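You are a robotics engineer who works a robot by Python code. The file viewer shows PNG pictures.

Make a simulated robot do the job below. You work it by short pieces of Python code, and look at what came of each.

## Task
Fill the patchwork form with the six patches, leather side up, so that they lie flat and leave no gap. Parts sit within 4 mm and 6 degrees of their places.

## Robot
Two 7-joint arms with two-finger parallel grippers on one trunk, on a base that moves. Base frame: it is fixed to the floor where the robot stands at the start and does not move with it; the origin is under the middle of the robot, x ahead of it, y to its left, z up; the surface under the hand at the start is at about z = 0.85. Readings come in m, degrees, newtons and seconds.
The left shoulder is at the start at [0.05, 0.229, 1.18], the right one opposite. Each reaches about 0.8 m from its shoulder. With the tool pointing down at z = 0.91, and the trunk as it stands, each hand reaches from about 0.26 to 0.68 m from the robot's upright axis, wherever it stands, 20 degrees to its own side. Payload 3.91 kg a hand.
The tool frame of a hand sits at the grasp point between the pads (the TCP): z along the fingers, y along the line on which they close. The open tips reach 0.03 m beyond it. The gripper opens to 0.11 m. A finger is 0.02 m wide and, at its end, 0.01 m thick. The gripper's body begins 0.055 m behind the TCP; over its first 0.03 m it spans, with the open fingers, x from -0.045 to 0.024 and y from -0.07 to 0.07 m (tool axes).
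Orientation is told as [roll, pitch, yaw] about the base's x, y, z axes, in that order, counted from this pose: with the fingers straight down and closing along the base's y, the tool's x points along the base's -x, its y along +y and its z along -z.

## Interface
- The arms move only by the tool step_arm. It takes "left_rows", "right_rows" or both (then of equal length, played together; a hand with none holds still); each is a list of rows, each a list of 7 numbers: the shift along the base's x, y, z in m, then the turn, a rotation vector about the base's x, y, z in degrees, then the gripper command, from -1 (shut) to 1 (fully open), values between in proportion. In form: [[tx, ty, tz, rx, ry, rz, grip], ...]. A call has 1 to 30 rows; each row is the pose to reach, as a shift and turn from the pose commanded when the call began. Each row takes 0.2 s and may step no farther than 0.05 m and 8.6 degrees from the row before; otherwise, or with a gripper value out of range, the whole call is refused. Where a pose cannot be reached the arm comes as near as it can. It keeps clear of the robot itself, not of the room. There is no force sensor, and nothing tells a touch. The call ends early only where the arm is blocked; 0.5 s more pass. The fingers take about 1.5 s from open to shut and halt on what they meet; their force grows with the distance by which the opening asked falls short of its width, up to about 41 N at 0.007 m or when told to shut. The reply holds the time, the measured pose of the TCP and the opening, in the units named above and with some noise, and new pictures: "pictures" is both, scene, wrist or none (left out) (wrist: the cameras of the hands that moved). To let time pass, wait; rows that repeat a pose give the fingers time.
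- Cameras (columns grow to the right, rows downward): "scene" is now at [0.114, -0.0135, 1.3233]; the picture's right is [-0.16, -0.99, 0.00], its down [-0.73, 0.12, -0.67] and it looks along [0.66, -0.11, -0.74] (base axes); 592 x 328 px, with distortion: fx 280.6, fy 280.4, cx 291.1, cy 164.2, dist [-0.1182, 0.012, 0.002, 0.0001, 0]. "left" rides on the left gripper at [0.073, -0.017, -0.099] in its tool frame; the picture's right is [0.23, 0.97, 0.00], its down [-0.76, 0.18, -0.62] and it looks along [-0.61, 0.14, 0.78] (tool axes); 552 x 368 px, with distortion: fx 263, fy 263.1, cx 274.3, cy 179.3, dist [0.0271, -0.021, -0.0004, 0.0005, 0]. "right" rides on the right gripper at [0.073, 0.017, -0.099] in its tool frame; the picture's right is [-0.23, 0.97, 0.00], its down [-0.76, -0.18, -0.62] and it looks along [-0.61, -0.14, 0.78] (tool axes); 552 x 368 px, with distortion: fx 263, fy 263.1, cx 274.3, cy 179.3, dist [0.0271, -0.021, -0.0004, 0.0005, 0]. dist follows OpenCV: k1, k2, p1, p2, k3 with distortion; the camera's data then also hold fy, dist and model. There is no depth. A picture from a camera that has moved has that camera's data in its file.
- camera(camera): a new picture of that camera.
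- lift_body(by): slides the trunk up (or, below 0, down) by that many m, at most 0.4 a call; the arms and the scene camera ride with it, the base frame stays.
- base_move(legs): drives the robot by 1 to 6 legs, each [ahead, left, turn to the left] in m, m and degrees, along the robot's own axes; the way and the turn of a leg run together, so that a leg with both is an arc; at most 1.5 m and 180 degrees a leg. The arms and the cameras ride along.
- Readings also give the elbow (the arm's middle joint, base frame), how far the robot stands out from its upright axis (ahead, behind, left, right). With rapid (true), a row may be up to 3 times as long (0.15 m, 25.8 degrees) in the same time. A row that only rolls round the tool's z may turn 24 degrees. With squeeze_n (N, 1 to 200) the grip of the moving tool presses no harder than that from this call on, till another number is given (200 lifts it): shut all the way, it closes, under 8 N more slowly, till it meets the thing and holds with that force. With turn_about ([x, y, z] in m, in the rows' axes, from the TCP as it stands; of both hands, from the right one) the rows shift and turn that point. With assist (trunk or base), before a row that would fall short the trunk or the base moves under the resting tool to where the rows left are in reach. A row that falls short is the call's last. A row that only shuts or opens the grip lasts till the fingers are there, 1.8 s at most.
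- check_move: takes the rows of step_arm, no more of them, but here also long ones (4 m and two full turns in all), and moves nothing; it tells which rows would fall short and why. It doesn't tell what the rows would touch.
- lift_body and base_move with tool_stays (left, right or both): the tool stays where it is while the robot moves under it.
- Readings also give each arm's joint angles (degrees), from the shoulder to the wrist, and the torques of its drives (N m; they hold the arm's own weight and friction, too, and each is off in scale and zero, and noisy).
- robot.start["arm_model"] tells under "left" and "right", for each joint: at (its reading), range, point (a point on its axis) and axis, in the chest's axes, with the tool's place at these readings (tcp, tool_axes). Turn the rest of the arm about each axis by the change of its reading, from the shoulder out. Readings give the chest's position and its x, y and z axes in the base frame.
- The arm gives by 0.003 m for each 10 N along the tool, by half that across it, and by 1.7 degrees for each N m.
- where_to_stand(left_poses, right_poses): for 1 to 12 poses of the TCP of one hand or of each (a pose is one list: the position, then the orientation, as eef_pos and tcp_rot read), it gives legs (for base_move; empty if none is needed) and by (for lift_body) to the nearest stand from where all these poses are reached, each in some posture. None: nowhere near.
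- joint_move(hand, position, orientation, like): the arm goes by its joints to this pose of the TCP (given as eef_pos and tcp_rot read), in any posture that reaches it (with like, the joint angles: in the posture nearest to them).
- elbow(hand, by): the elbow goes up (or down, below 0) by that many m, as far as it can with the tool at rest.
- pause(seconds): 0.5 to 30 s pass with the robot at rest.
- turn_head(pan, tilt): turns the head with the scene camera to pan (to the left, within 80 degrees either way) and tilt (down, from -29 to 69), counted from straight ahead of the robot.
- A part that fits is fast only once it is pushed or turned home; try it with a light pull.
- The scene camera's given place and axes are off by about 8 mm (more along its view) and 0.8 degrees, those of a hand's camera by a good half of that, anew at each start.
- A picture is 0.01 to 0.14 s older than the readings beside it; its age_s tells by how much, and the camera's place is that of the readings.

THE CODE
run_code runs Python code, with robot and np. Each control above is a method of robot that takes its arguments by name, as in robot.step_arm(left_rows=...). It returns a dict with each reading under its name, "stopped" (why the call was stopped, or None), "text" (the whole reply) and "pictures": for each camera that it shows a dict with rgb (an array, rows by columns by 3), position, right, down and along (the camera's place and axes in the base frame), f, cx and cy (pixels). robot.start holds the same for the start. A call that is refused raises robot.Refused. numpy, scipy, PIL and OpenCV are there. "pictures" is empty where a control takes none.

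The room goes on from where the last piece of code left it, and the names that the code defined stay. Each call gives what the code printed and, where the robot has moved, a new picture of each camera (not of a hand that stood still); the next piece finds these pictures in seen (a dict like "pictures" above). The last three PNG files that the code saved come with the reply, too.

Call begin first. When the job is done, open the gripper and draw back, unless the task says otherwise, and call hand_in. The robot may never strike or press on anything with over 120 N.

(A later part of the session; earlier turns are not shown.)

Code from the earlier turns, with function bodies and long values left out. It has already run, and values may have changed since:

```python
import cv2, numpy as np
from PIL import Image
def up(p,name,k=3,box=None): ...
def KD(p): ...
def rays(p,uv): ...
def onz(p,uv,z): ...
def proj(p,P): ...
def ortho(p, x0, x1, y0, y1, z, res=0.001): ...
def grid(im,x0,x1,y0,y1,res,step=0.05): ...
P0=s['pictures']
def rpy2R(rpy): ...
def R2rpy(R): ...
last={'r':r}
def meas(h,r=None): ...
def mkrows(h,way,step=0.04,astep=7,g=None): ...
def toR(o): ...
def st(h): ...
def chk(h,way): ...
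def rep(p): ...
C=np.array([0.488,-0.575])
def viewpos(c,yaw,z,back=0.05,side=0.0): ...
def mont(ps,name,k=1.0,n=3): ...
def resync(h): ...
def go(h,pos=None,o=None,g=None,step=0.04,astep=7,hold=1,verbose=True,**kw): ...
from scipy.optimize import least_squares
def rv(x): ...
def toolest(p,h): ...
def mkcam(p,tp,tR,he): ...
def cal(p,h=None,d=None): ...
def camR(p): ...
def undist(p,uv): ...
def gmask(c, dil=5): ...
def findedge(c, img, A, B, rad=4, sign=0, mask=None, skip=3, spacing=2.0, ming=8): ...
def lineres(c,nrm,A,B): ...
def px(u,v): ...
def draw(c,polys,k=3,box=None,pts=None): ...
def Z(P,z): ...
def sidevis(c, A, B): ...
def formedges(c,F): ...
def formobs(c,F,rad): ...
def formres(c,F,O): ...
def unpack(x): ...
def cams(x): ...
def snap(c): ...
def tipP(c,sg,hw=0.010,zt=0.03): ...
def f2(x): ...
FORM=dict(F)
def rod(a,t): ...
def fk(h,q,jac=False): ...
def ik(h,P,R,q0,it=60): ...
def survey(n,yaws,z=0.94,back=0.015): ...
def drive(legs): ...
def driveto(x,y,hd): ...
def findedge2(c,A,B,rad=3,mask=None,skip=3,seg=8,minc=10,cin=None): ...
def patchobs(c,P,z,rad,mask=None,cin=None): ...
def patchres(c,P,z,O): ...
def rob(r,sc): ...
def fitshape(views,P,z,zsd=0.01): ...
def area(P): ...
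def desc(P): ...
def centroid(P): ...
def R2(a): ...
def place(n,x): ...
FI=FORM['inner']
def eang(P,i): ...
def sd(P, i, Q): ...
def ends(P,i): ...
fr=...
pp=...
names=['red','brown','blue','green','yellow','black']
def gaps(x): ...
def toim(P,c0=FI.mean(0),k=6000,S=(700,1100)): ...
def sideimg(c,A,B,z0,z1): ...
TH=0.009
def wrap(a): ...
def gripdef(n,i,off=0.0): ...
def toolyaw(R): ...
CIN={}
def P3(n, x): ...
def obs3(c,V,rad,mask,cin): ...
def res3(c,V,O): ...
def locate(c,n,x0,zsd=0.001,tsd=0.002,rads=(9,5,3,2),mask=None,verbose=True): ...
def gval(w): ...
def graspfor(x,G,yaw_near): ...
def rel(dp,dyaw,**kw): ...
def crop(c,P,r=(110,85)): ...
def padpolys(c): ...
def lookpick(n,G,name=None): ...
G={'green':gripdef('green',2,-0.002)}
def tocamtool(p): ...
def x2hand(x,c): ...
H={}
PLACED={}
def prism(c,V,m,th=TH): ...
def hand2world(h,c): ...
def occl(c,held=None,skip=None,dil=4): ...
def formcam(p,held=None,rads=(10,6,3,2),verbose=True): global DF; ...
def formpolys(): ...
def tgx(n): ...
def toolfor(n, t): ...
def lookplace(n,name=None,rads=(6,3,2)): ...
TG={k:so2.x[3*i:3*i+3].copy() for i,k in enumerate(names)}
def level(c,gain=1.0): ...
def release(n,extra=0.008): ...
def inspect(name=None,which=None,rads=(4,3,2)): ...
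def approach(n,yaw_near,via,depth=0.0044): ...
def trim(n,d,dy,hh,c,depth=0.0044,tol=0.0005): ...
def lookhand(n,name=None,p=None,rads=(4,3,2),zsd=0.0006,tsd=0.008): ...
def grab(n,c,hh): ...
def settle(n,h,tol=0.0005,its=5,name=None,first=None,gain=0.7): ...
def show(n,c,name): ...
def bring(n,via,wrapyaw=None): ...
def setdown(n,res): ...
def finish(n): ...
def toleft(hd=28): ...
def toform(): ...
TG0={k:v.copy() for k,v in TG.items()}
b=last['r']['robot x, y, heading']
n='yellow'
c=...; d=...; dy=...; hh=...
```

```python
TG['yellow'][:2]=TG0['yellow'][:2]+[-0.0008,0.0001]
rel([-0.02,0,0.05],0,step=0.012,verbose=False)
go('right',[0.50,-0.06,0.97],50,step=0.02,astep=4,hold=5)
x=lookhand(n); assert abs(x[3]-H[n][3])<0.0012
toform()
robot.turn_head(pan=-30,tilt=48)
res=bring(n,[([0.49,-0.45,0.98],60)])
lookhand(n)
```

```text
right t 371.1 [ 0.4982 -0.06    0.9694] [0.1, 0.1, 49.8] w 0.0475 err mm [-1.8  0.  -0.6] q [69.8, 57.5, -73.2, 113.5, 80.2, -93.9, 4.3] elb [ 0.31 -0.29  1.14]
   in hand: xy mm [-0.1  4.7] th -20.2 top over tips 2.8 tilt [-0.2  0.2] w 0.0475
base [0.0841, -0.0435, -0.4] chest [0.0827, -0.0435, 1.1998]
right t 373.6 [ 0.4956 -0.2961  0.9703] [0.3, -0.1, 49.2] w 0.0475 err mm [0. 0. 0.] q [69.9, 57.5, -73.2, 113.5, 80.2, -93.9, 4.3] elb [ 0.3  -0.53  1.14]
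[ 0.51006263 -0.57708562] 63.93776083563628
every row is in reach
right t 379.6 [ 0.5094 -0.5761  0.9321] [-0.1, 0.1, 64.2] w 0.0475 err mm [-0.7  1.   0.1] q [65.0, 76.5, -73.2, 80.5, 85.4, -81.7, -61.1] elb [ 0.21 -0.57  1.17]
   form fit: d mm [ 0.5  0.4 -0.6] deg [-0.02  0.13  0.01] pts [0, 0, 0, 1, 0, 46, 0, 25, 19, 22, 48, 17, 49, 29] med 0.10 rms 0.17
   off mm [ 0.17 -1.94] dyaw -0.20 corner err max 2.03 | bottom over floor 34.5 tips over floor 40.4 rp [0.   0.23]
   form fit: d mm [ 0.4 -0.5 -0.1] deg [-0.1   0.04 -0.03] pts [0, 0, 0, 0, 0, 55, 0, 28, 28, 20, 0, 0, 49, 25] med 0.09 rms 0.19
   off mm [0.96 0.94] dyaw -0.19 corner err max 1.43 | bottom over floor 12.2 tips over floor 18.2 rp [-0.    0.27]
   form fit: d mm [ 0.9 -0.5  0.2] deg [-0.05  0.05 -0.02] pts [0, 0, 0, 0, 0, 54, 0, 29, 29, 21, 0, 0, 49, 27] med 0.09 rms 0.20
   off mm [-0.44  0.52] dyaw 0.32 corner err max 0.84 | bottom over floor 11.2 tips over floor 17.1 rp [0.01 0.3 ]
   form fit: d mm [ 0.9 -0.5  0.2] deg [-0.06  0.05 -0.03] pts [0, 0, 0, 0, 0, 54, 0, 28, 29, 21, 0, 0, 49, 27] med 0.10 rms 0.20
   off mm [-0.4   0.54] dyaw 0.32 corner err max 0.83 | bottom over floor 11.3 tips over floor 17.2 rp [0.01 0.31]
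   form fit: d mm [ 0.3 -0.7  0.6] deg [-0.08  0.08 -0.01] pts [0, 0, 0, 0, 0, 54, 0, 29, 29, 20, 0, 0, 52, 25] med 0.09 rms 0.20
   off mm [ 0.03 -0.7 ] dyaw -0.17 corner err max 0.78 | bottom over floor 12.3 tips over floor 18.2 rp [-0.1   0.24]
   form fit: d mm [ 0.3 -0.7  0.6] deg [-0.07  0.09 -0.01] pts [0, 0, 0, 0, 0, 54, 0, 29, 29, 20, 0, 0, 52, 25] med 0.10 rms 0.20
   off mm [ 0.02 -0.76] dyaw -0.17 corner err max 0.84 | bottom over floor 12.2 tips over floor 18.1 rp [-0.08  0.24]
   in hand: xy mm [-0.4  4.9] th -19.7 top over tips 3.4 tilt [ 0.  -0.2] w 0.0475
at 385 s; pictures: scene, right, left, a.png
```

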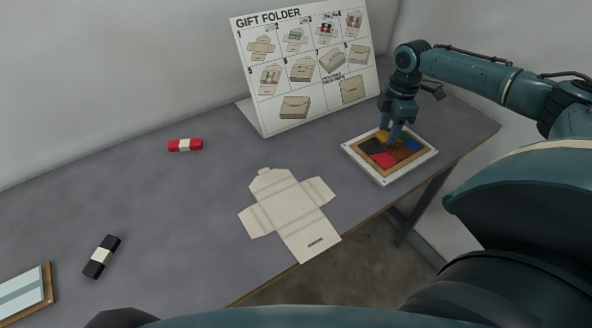

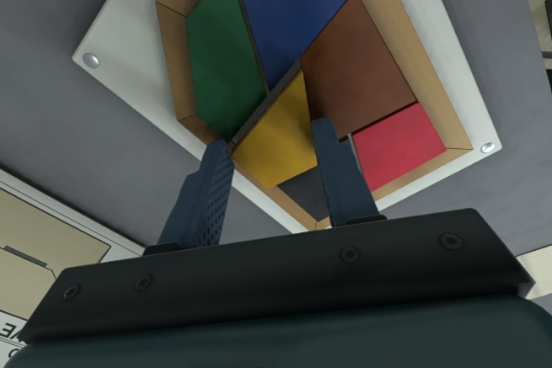

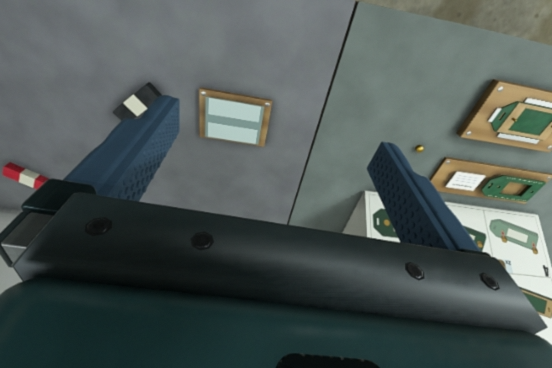

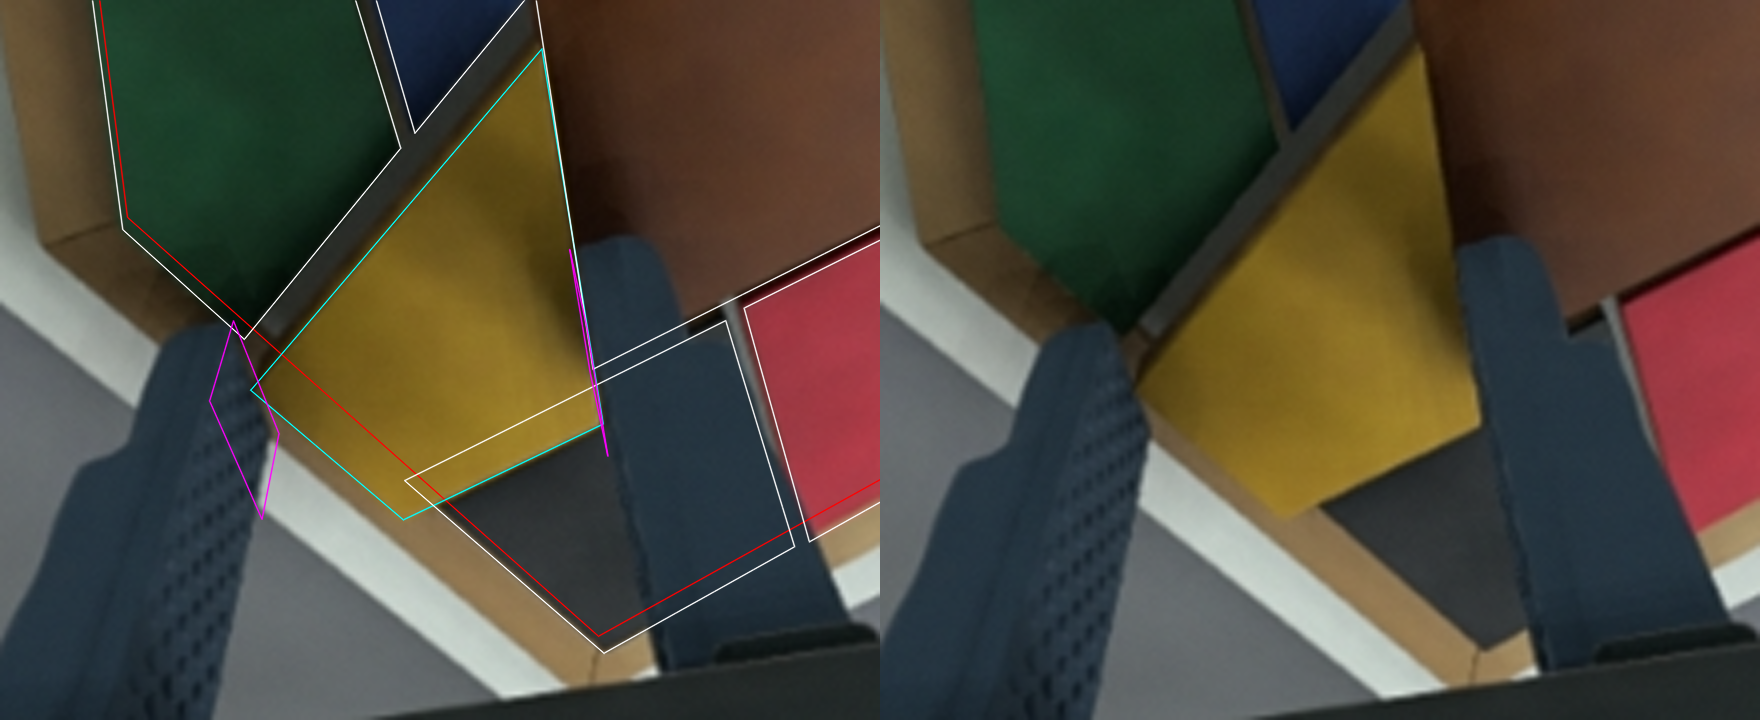

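```python
d,dy,hb,c=res
rel([*(d*0.5),-(hb-0.0065)],0,step=0.002,hold=3); d,dy,hb,c=res=lookplace(n)
rel([*(d*0.5),-(hb-0.0043)],0,step=0.001,hold=3); d,dy,hb,c=res=lookplace(n)
show(n,c,'a.png'); lookhand(n)
```

```text
right t 386.1 [ 0.5107 -0.5785  0.9045] [0.0, 0.1, 64.1] w 0.0475 err mm [ 0.3 -0.  -0. ] q [62.1, 75.0, -74.0, 77.9, 85.2, -77.9, -62.2] elb [ 0.22 -0.57  1.16]
   form fit: d mm [ 0.5 -0.2 -0.4] deg [-0.08  0.06  0.03] pts [0, 0, 0, 0, 0, 56, 0, 29, 28, 21, 0, 0, 48, 26] med 0.10 rms 0.21
   off mm [-0.76  1.57] dyaw -0.17 corner err max 1.86 | bottom over floor 6.9 tips over floor 12.8 rp [0.   0.31]
right t 387.4 [ 0.511  -0.5783  0.9016] [0.0, 0.1, 64.1] w 0.0475 err mm [ 1.  -0.6 -0.3] q [61.8, 75.1, -74.1, 78.3, 85.1, -77.5, -62.0] elb [ 0.22 -0.57  1.16]
   form fit: d mm [-0.   0.5 -0.3] deg [-0.1   0.06  0.05] pts [0, 0, 0, 0, 0, 57, 0, 30, 26, 21, 0, 0, 48, 27] med 0.11 rms 0.21
   off mm [0.26 0.34] dyaw -0.19 corner err max 0.50 | bottom over floor 4.4 tips over floor 10.3 rp [-0.05  0.25]
   in hand: xy mm [-0.1  4.9] th -19.7 top over tips 3.2 tilt [ 0.1 -0.2] w 0.0475
at 387 s; pictures: scene, right, a.png
```

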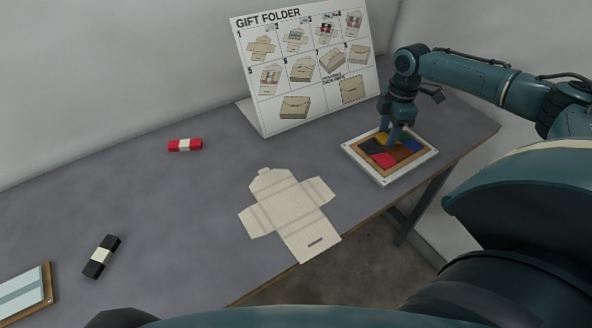

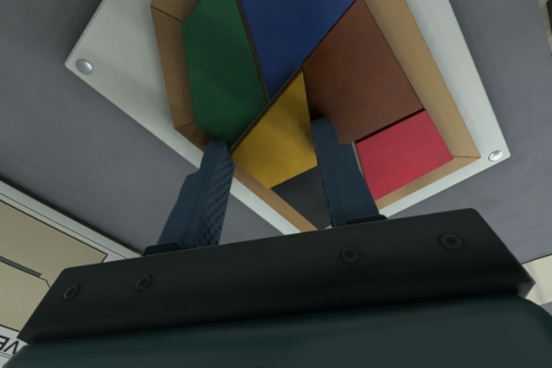

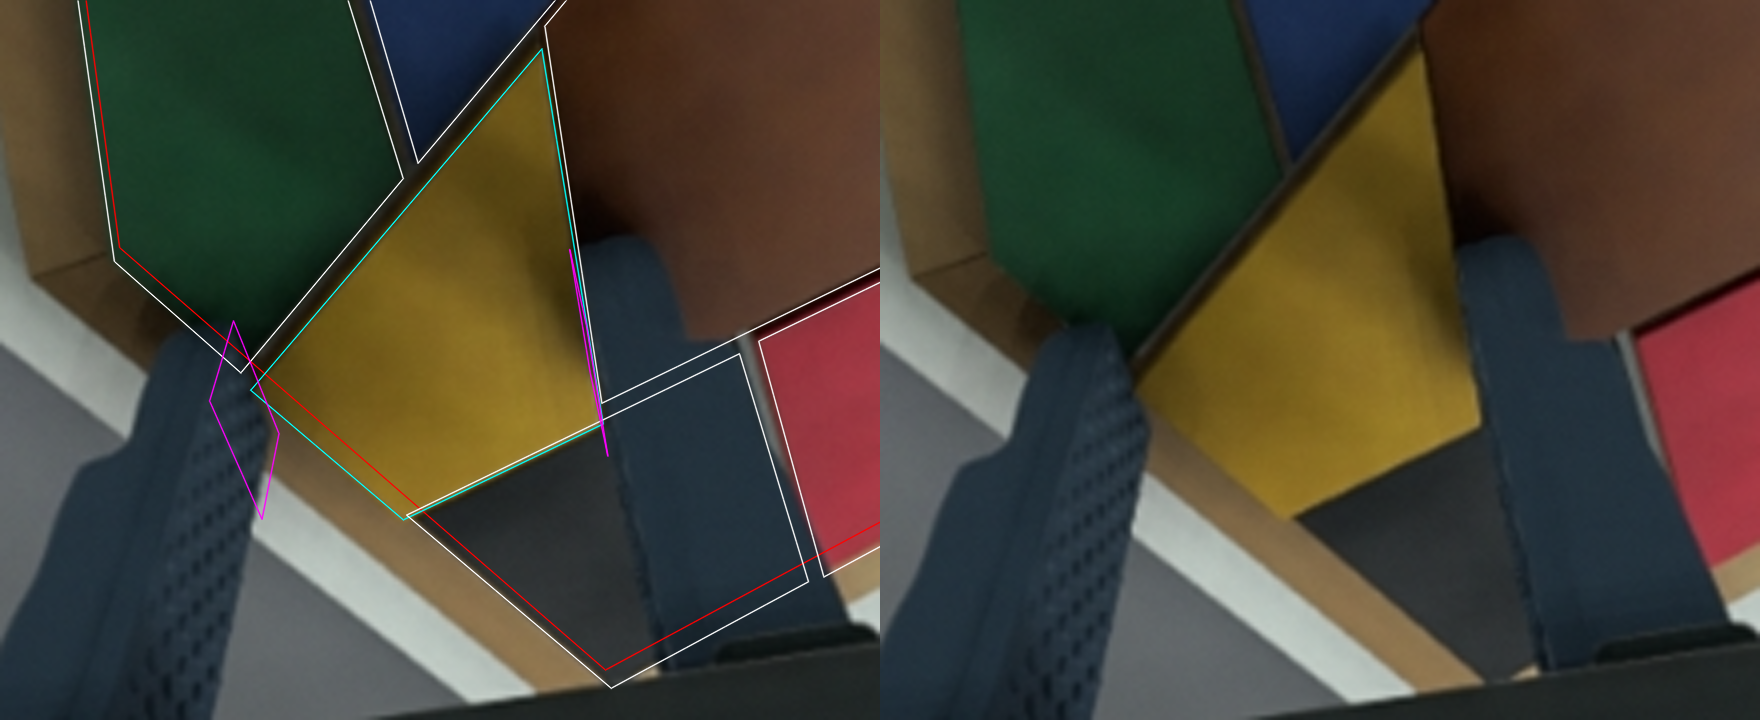

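```python
c=finish(n)
```

```text
right t 388.8 [ 0.5109 -0.5783  0.9016] [0.0, 0.1, 64.1] w 0.0555 err mm [ 0.9 -0.6 -0.3] q [61.8, 75.1, -74.1, 78.3, 85.1, -77.5, -62.0] elb [ 0.22 -0.57  1.16]
right t 390.4 [ 0.51   -0.5771  0.9312] [-0.1, 0.1, 64.1] w 0.0555 err mm [ 0.   0.6 -0.7] q [64.2, 76.5, -72.2, 80.3, 85.2, -81.8, -61.5] elb [ 0.21 -0.57  1.17]
right t 392.6 [ 0.4565 -0.586   0.9489] [-0.2, -0.2, 19.8] w 0.11 err mm [ 1.4  1.  -1.1] q [60.8, 87.5, -70.4, 91.2, 88.4, -80.3, -16.9] elb [ 0.16 -0.58  1.19]
   form fit: d mm [-0.7  0.1  0.9] deg [-0.01  0.06  0.06] pts [0, 0, 0, 0, 0, 65, 24, 11, 34, 19, 0, 28, 49, 22] med 0.08 rms 0.12
   green xy [ 0.5052 -0.6195] th -119.9 z 0.8703 tilt [ 0. -0.] pts [8, 3, 6, 2, 3] rms 0.05
      vs target mm [ 0.  -0.4] deg 0.1 top over floor 9.2
   blue xy [ 0.4605 -0.6242] th -141.5 z 0.8706 tilt [-0. -0.] pts [5, 8, 8, 7] rms 0.05
      vs target mm [-0.6 -0.3] deg -0.2 top over floor 9.5
   brown xy [ 0.4584 -0.5737] th -146.2 z 0.8716 tilt [ 0.  -0.3] pts [5, 7, 9, 11] rms 0.23
      vs target mm [-0.6 -1.3] deg -0.3 top over floor 10.6
   red xy [ 0.4564 -0.5212] th -75.3 z 0.8704 tilt [ 0. -0.] pts [5, 6, 1, 6] rms 0.05
      vs target mm [-1.  -0.4] deg 0.2 top over floor 9.4
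   black xy [ 0.5064 -0.525 ] th 2.8 z 0.8695 tilt [-0.   0.1] pts [7, 4, 6, 6] rms 0.06
      vs target mm [0.8 0.6] deg 0.3 top over floor 8.5
   yellow xy [ 0.5058 -0.5756] th 44.3 z 0.8702 tilt [0.  0.1] pts [3, 7, 7, 3] rms 0.10
      vs target mm [ 0.2 -0.4] deg 0.2 top over floor 9.1
at 393 s; pictures: scene, right, a.png, b.png
```

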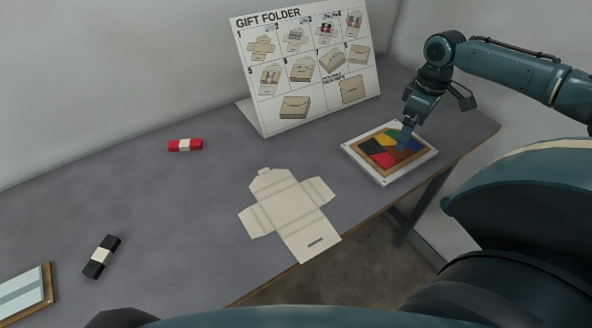

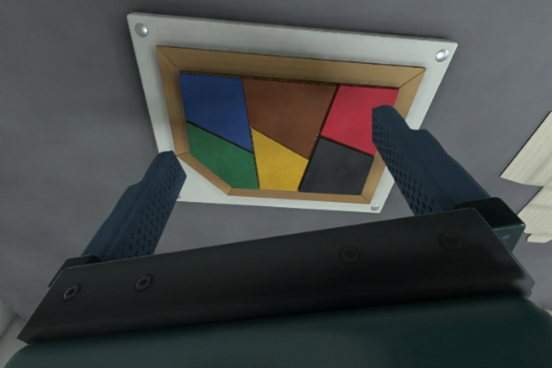

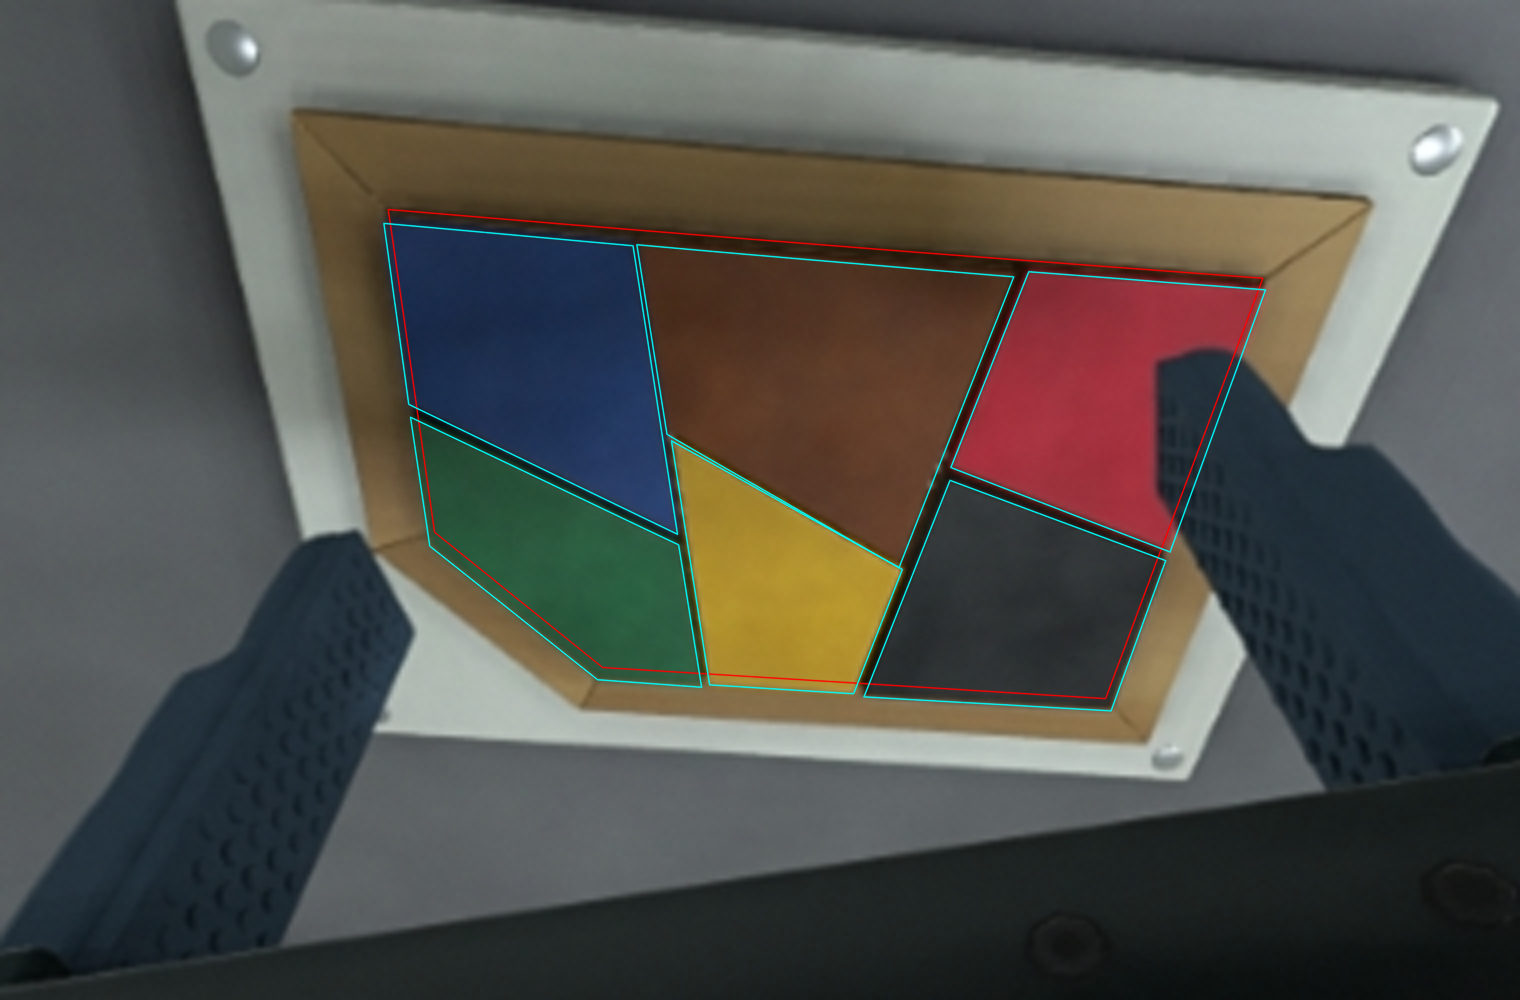

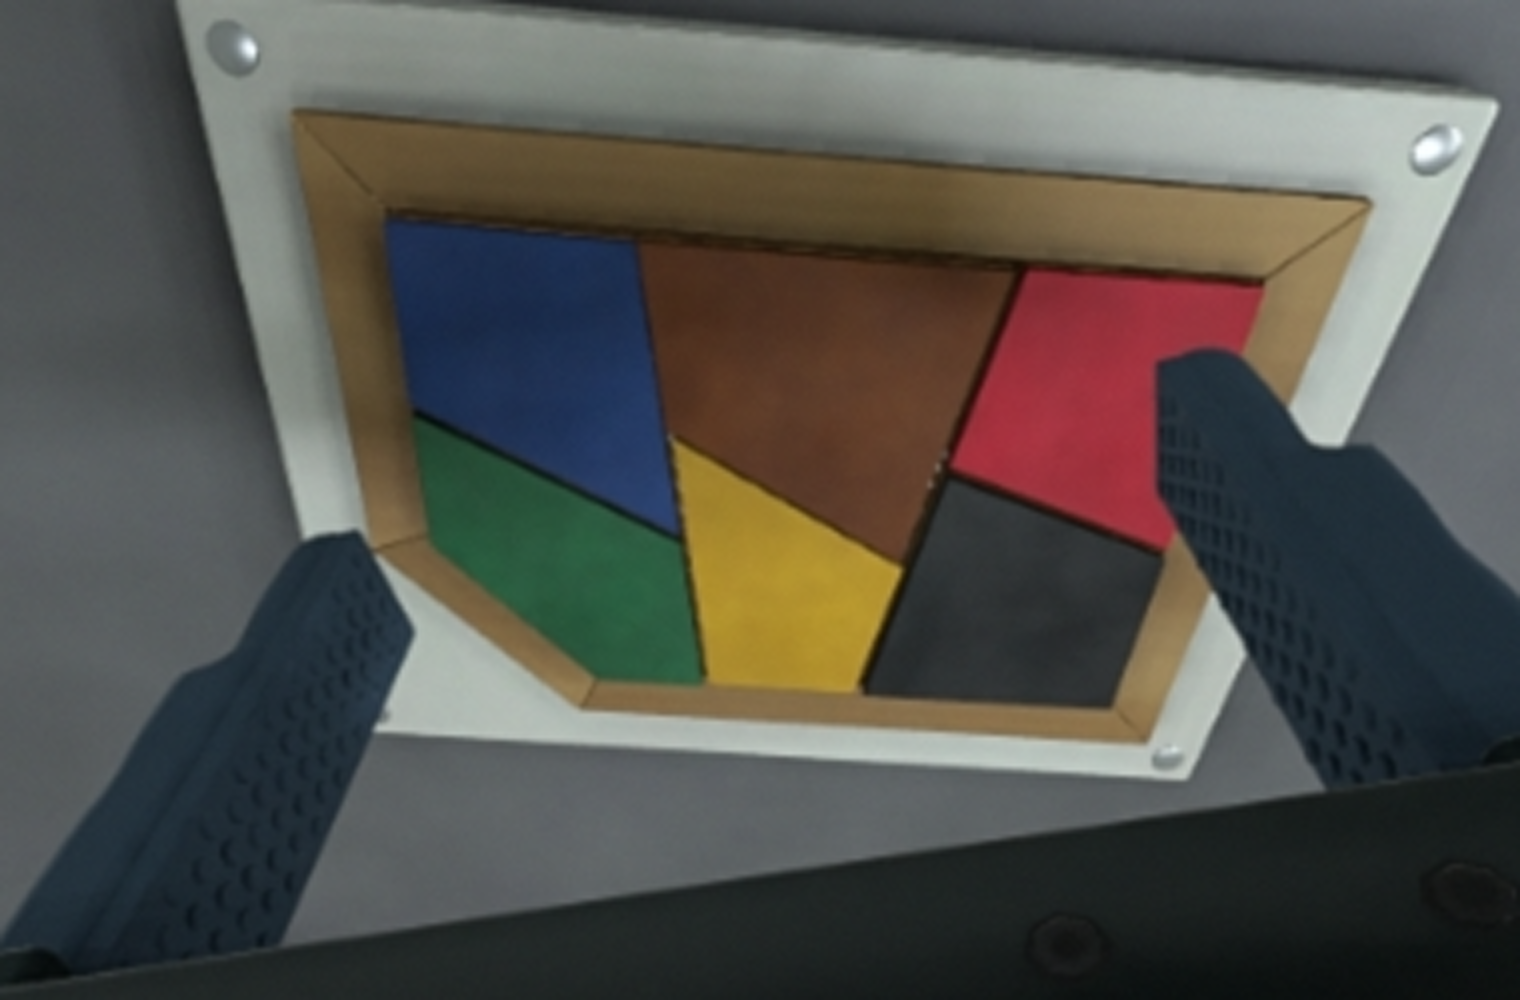

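```python
FC=[c]
for yaw in [-90,-40,90,160]:
    pos=viewpos(C,yaw,0.96,0.035,0.005)
    t=chk('right',[(pos,yaw)])
    if 'every row' not in t: print(yaw,t); continue
    go('right',pos,yaw,hold=2,verbose=False); FC.append(formcam(snap('right'),None,(6,3,2)))
go('right',viewpos(C,60,1.0,0.05),60,verbose=False)
FIN={}
for k in names:
    x=PLACED[k].copy(); x[3]=FORM['zp']+TH; x[4:]=0
    for rad in(3,2):
        OB=[obs3(c,P3(k,x),rad,gmask(c,3),CIN[k]) for c in FC]
        f=lambda x:rob(np.concatenate([res3(c,P3(k,x),O) for c,O in zip(FC,OB)]),0.4)
        x=least_squares(f,x,x_scale=[.001,.001,.02,.001,.02,.02],max_nfev=15).x
    FIN[k]=x; V=P3(k,x)
    print(k,'off mm',np.round((x[:2]-TG0[k][:2])*1000,1),'turn %.1f'%wrap(np.degrees(x[2]-TG0[k][2])),'tilt',np.round(np.degrees(x[4:]),1),'corner heights',np.round((V[:,2]-FORM['zp'])*1000,1),'rms %.2f'%f(x).std())
Q={k:P3(k,x)[:,:2] for k,x in FIN.items()}
print('frame joints',{(n_,j):np.round(sd(FI,j,ends(Q[n_],i))*1000,1).tolist() for n_,i,j in fr})
print('patch joints',{(n_,m):np.round(-sd(Q[n_],i,ends(Q[m],j))*1000,1).tolist() for n_,i,m,j in pp})
mont([c['rgb'][0:250,90:460] for c in FC[1:]],'a.png',2.3,2)
```

```text
form fit: d mm [ 0.6 -0.3  0.8] deg [ 0.08  0.04 -0.01] pts [0, 0, 0, 0, 0, 47, 17, 12, 42, 36, 56, 34, 55, 0] med 0.15 rms 0.19
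   form fit: d mm [ 0.4  0.3 -0.2] deg [ 0.   -0.08 -0.09] pts [0, 0, 0, 0, 0, 39, 14, 12, 27, 35, 43, 24, 41, 34] med 0.13 rms 0.19
   form fit: d mm [-0.4  0.2 -0.1] deg [-0.04  0.02  0.  ] pts [0, 0, 0, 0, 0, 50, 22, 18, 30, 28, 37, 0, 55, 34] med 0.09 rms 0.15
   form fit: d mm [-0.   0.6 -0.3] deg [-0.03  0.16  0.08] pts [0, 0, 0, 0, 0, 38, 2, 19, 39, 18, 40, 30, 0, 24] med 0.18 rms 0.23
red off mm [-0.8 -0.3] turn -0.0 tilt [-0.6 -0.2] corner heights [9.3 9.5 9.  8.8] rms 0.16
brown off mm [-0.1 -1.2] turn -0.3 tilt [-0.4 -1.5] corner heights [ 9.4 10.2 10.5  8.9] rms 0.23
blue off mm [-0.3 -0.4] turn 0.0 tilt [-0.1 -0.5] corner heights [8.9 9.1 9.2 8.8] rms 0.15
green off mm [ 0.2 -0.2] turn 0.1 tilt [ 0.2 -0. ] corner heights [9.2 9.1 9.1 9.2 9.3] rms 0.17
yellow off mm [-0.5 -0.2] turn 0.1 tilt [0.  0.1] corner heights [9.  9.1 9.1 9. ] rms 0.14
black off mm [0.2 0.6] turn 0.2 tilt [-0.2  0.8] corner heights [8.6 8.4 9.  9.4] rms 0.23
frame joints {('red', 0): [0.2, -0.0], ('red', 4): [1.0, 1.6], ('brown', 0): [1.1, 0.6], ('blue', 0): [0.9, 0.7], ('blue', 1): [0.8, 0.6], ('green', 1): [0.7, 0.7], ('green', 2): [0.7, 0.7], ('green', 3): [1.1, 0.7], ('yellow', 3): [1.5, 1.5], ('black', 3): [0.5, 0.8], ('black', 4): [0.3, 0.8]}
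patch joints {('red', 'black'): [2.1, 2.6], ('red', 'brown'): [2.6, 2.4], ('black', 'brown'): [3.7, 3.3], ('black', 'yellow'): [2.5, 2.4], ('brown', 'yellow'): [0.4, 1.1], ('blue', 'brown'): [1.0, 1.2], ('blue', 'yellow'): [1.7, 1.8], ('green', 'yellow'): [1.7, 1.8], ('green', 'blue'): [2.3, 2.2]}
at 409 s; pictures: scene, right, a.png
```

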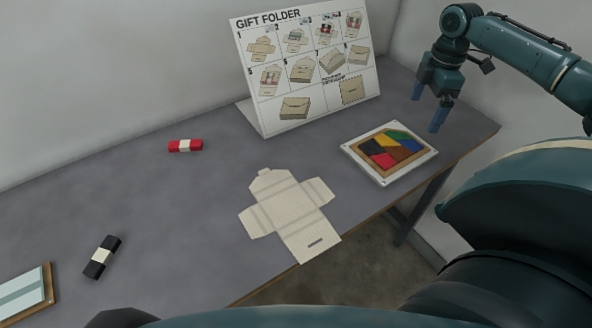

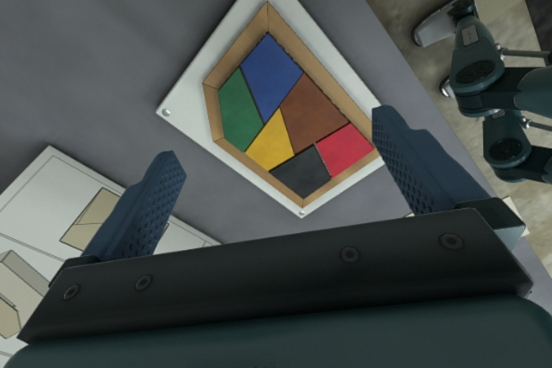

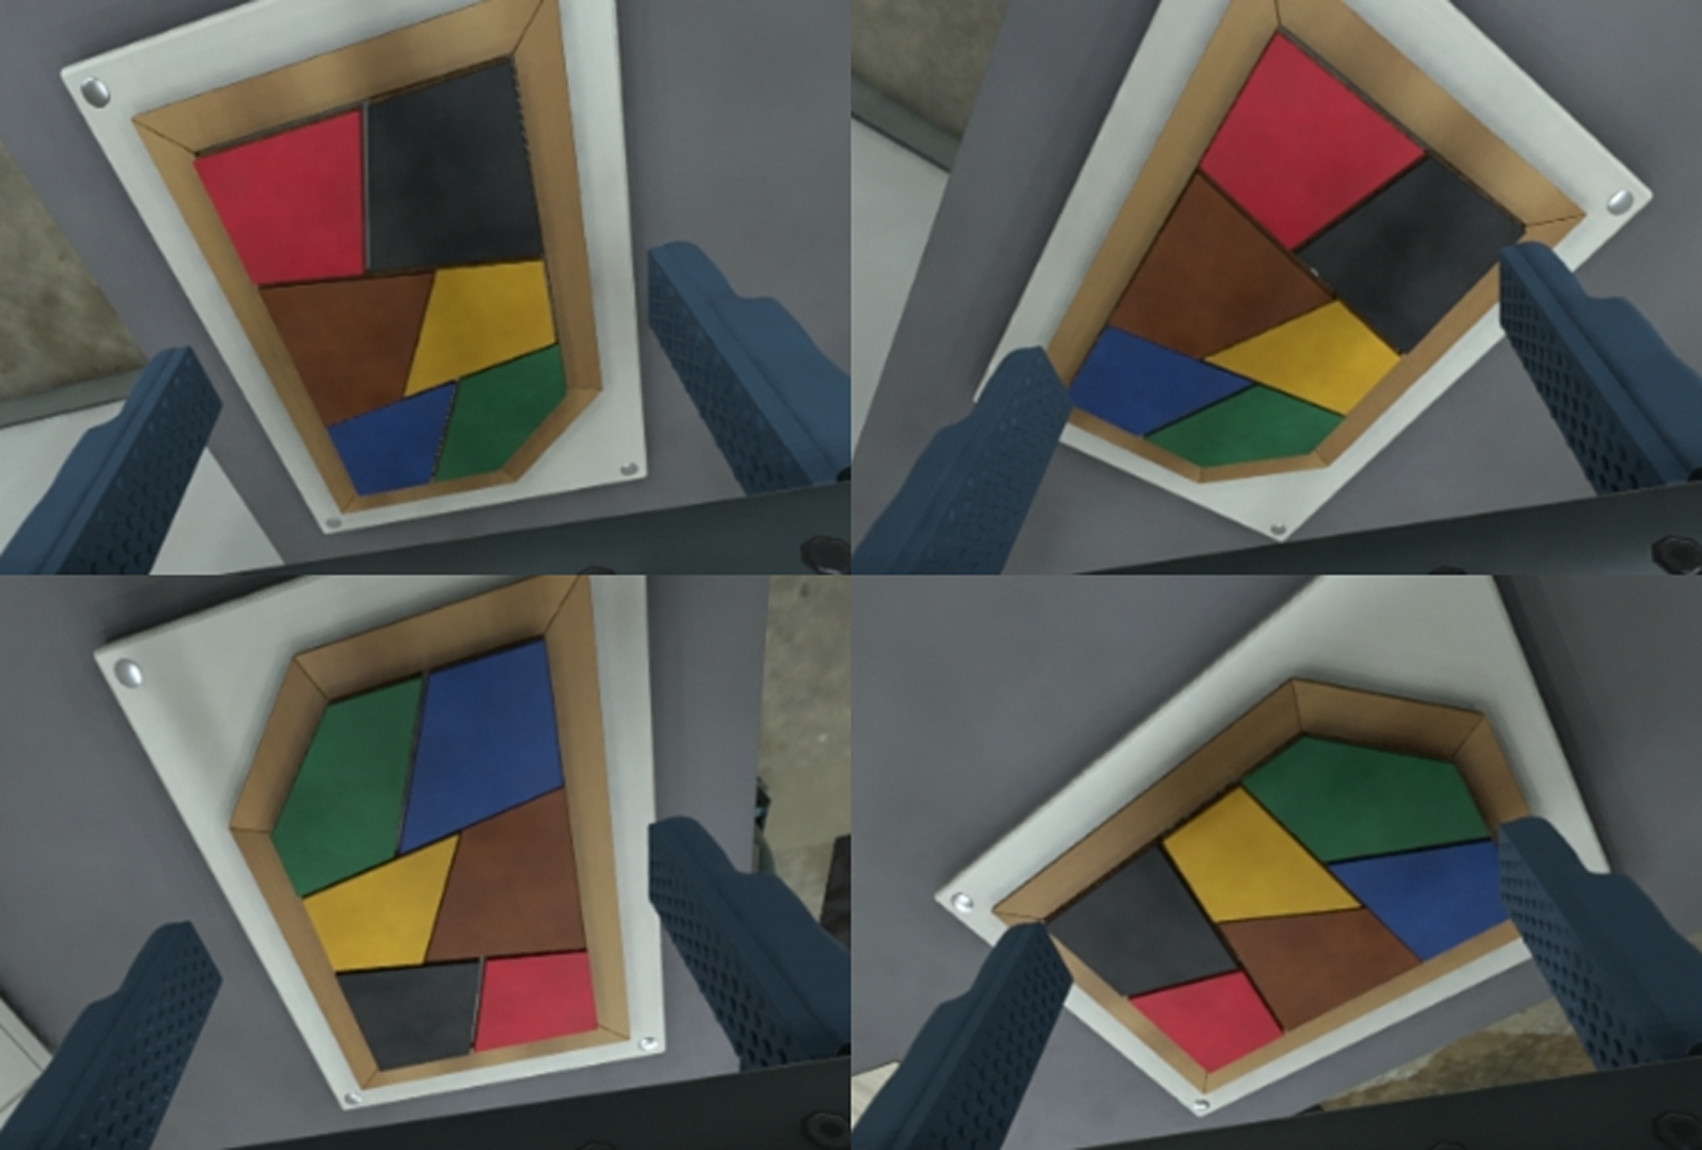

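```python
go('right',[0.40,-0.42,1.12],0,g=1,hold=2)
robot.pause(seconds=2)
r=robot.turn_head(pan=-12,tilt=50); p=r['pictures']['scene']
b=(0.3,0.9,-0.8,0.5)
Image.fromarray(np.vstack([grid(ortho(P0['scene'],*b,0.85),*b,0.001),grid(ortho(p,*b,0.85),*b,0.001)])).save('a.png')
print(r['text'])
```

```text
right t 411.4 [ 0.3993 -0.4209  1.1193] [-0.2, 0.0, 0.1] w 0.11 err mm [-0.7 -0.9 -0.7] q [65.2, 85.2, -41.8, 123.3, 101.4, -110.8, 38.7] elb [ 0.17 -0.58  1.2 ]
time: 414.6
left_eef_pos: [0.3867, 0.3136, 1.1801]
left_tcp_rot: [0.1, 0.0, -0.5]
left_grip_width: 0.1101
left_joint angles: [145.4, 82.6, -112.8, 122.5, -65.9, 113.1, -136.4]
left_joint torques: [6.24, -7.23, 5.02, -1.74, 0.13, 0.16, 0.29]
left_elbow: [0.1773, 0.4917, 1.2474]
right_eef_pos: [0.3994, -0.4209, 1.1194]
right_tcp_rot: [-0.2, 0.0, 0.2]
right_grip_width: 0.11
right_joint angles: [65.2, 85.2, -41.8, 123.3, 101.4, -110.8, 38.6]
right_joint torques: [4.78, 2.69, 5.75, -1.06, 0.02, 0.0, -0.01]
right_elbow: [0.1701, -0.5825, 1.1979]
trunk travel left (down, up): [-0.422, 0.081]
robot x, y, heading: [0.082, -0.0465, -0.3]
stands out: [0.368, 0.295, 0.598, 0.601]
chest position: [0.0823, -0.0422, 1.2024]
chest axes: [[1.0, -0.0095, 0.0], [0.0095, 1.0, 0.0], [0.0, 0.0, 1.0]]
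head pan, tilt: [-12.0, 50.0]
at 415 s; pictures: scene, right, a.png
```

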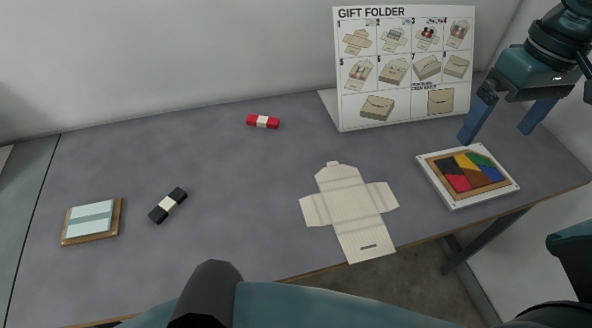

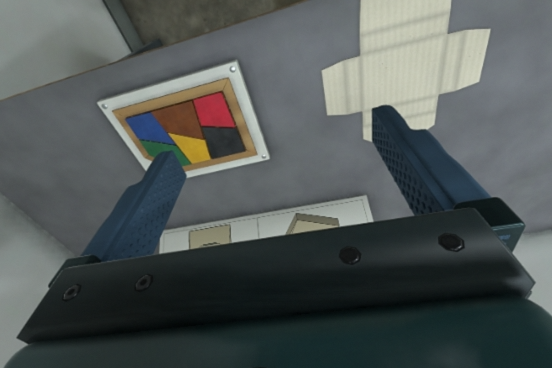

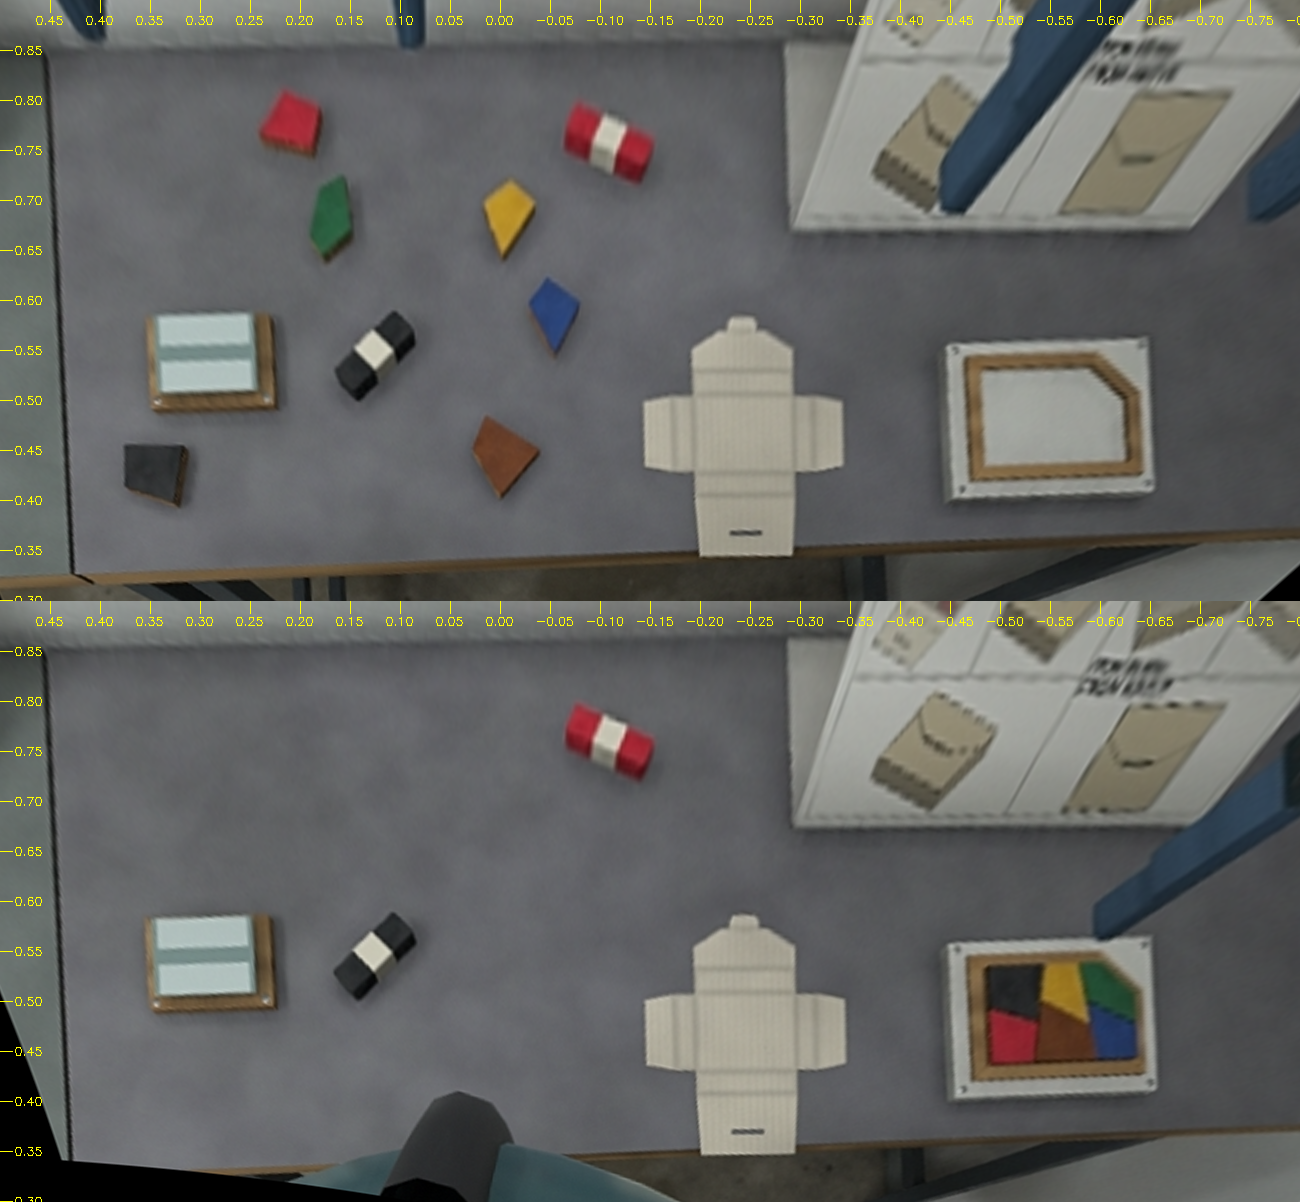

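Request:
hand_in()

```text
Handed in.
```

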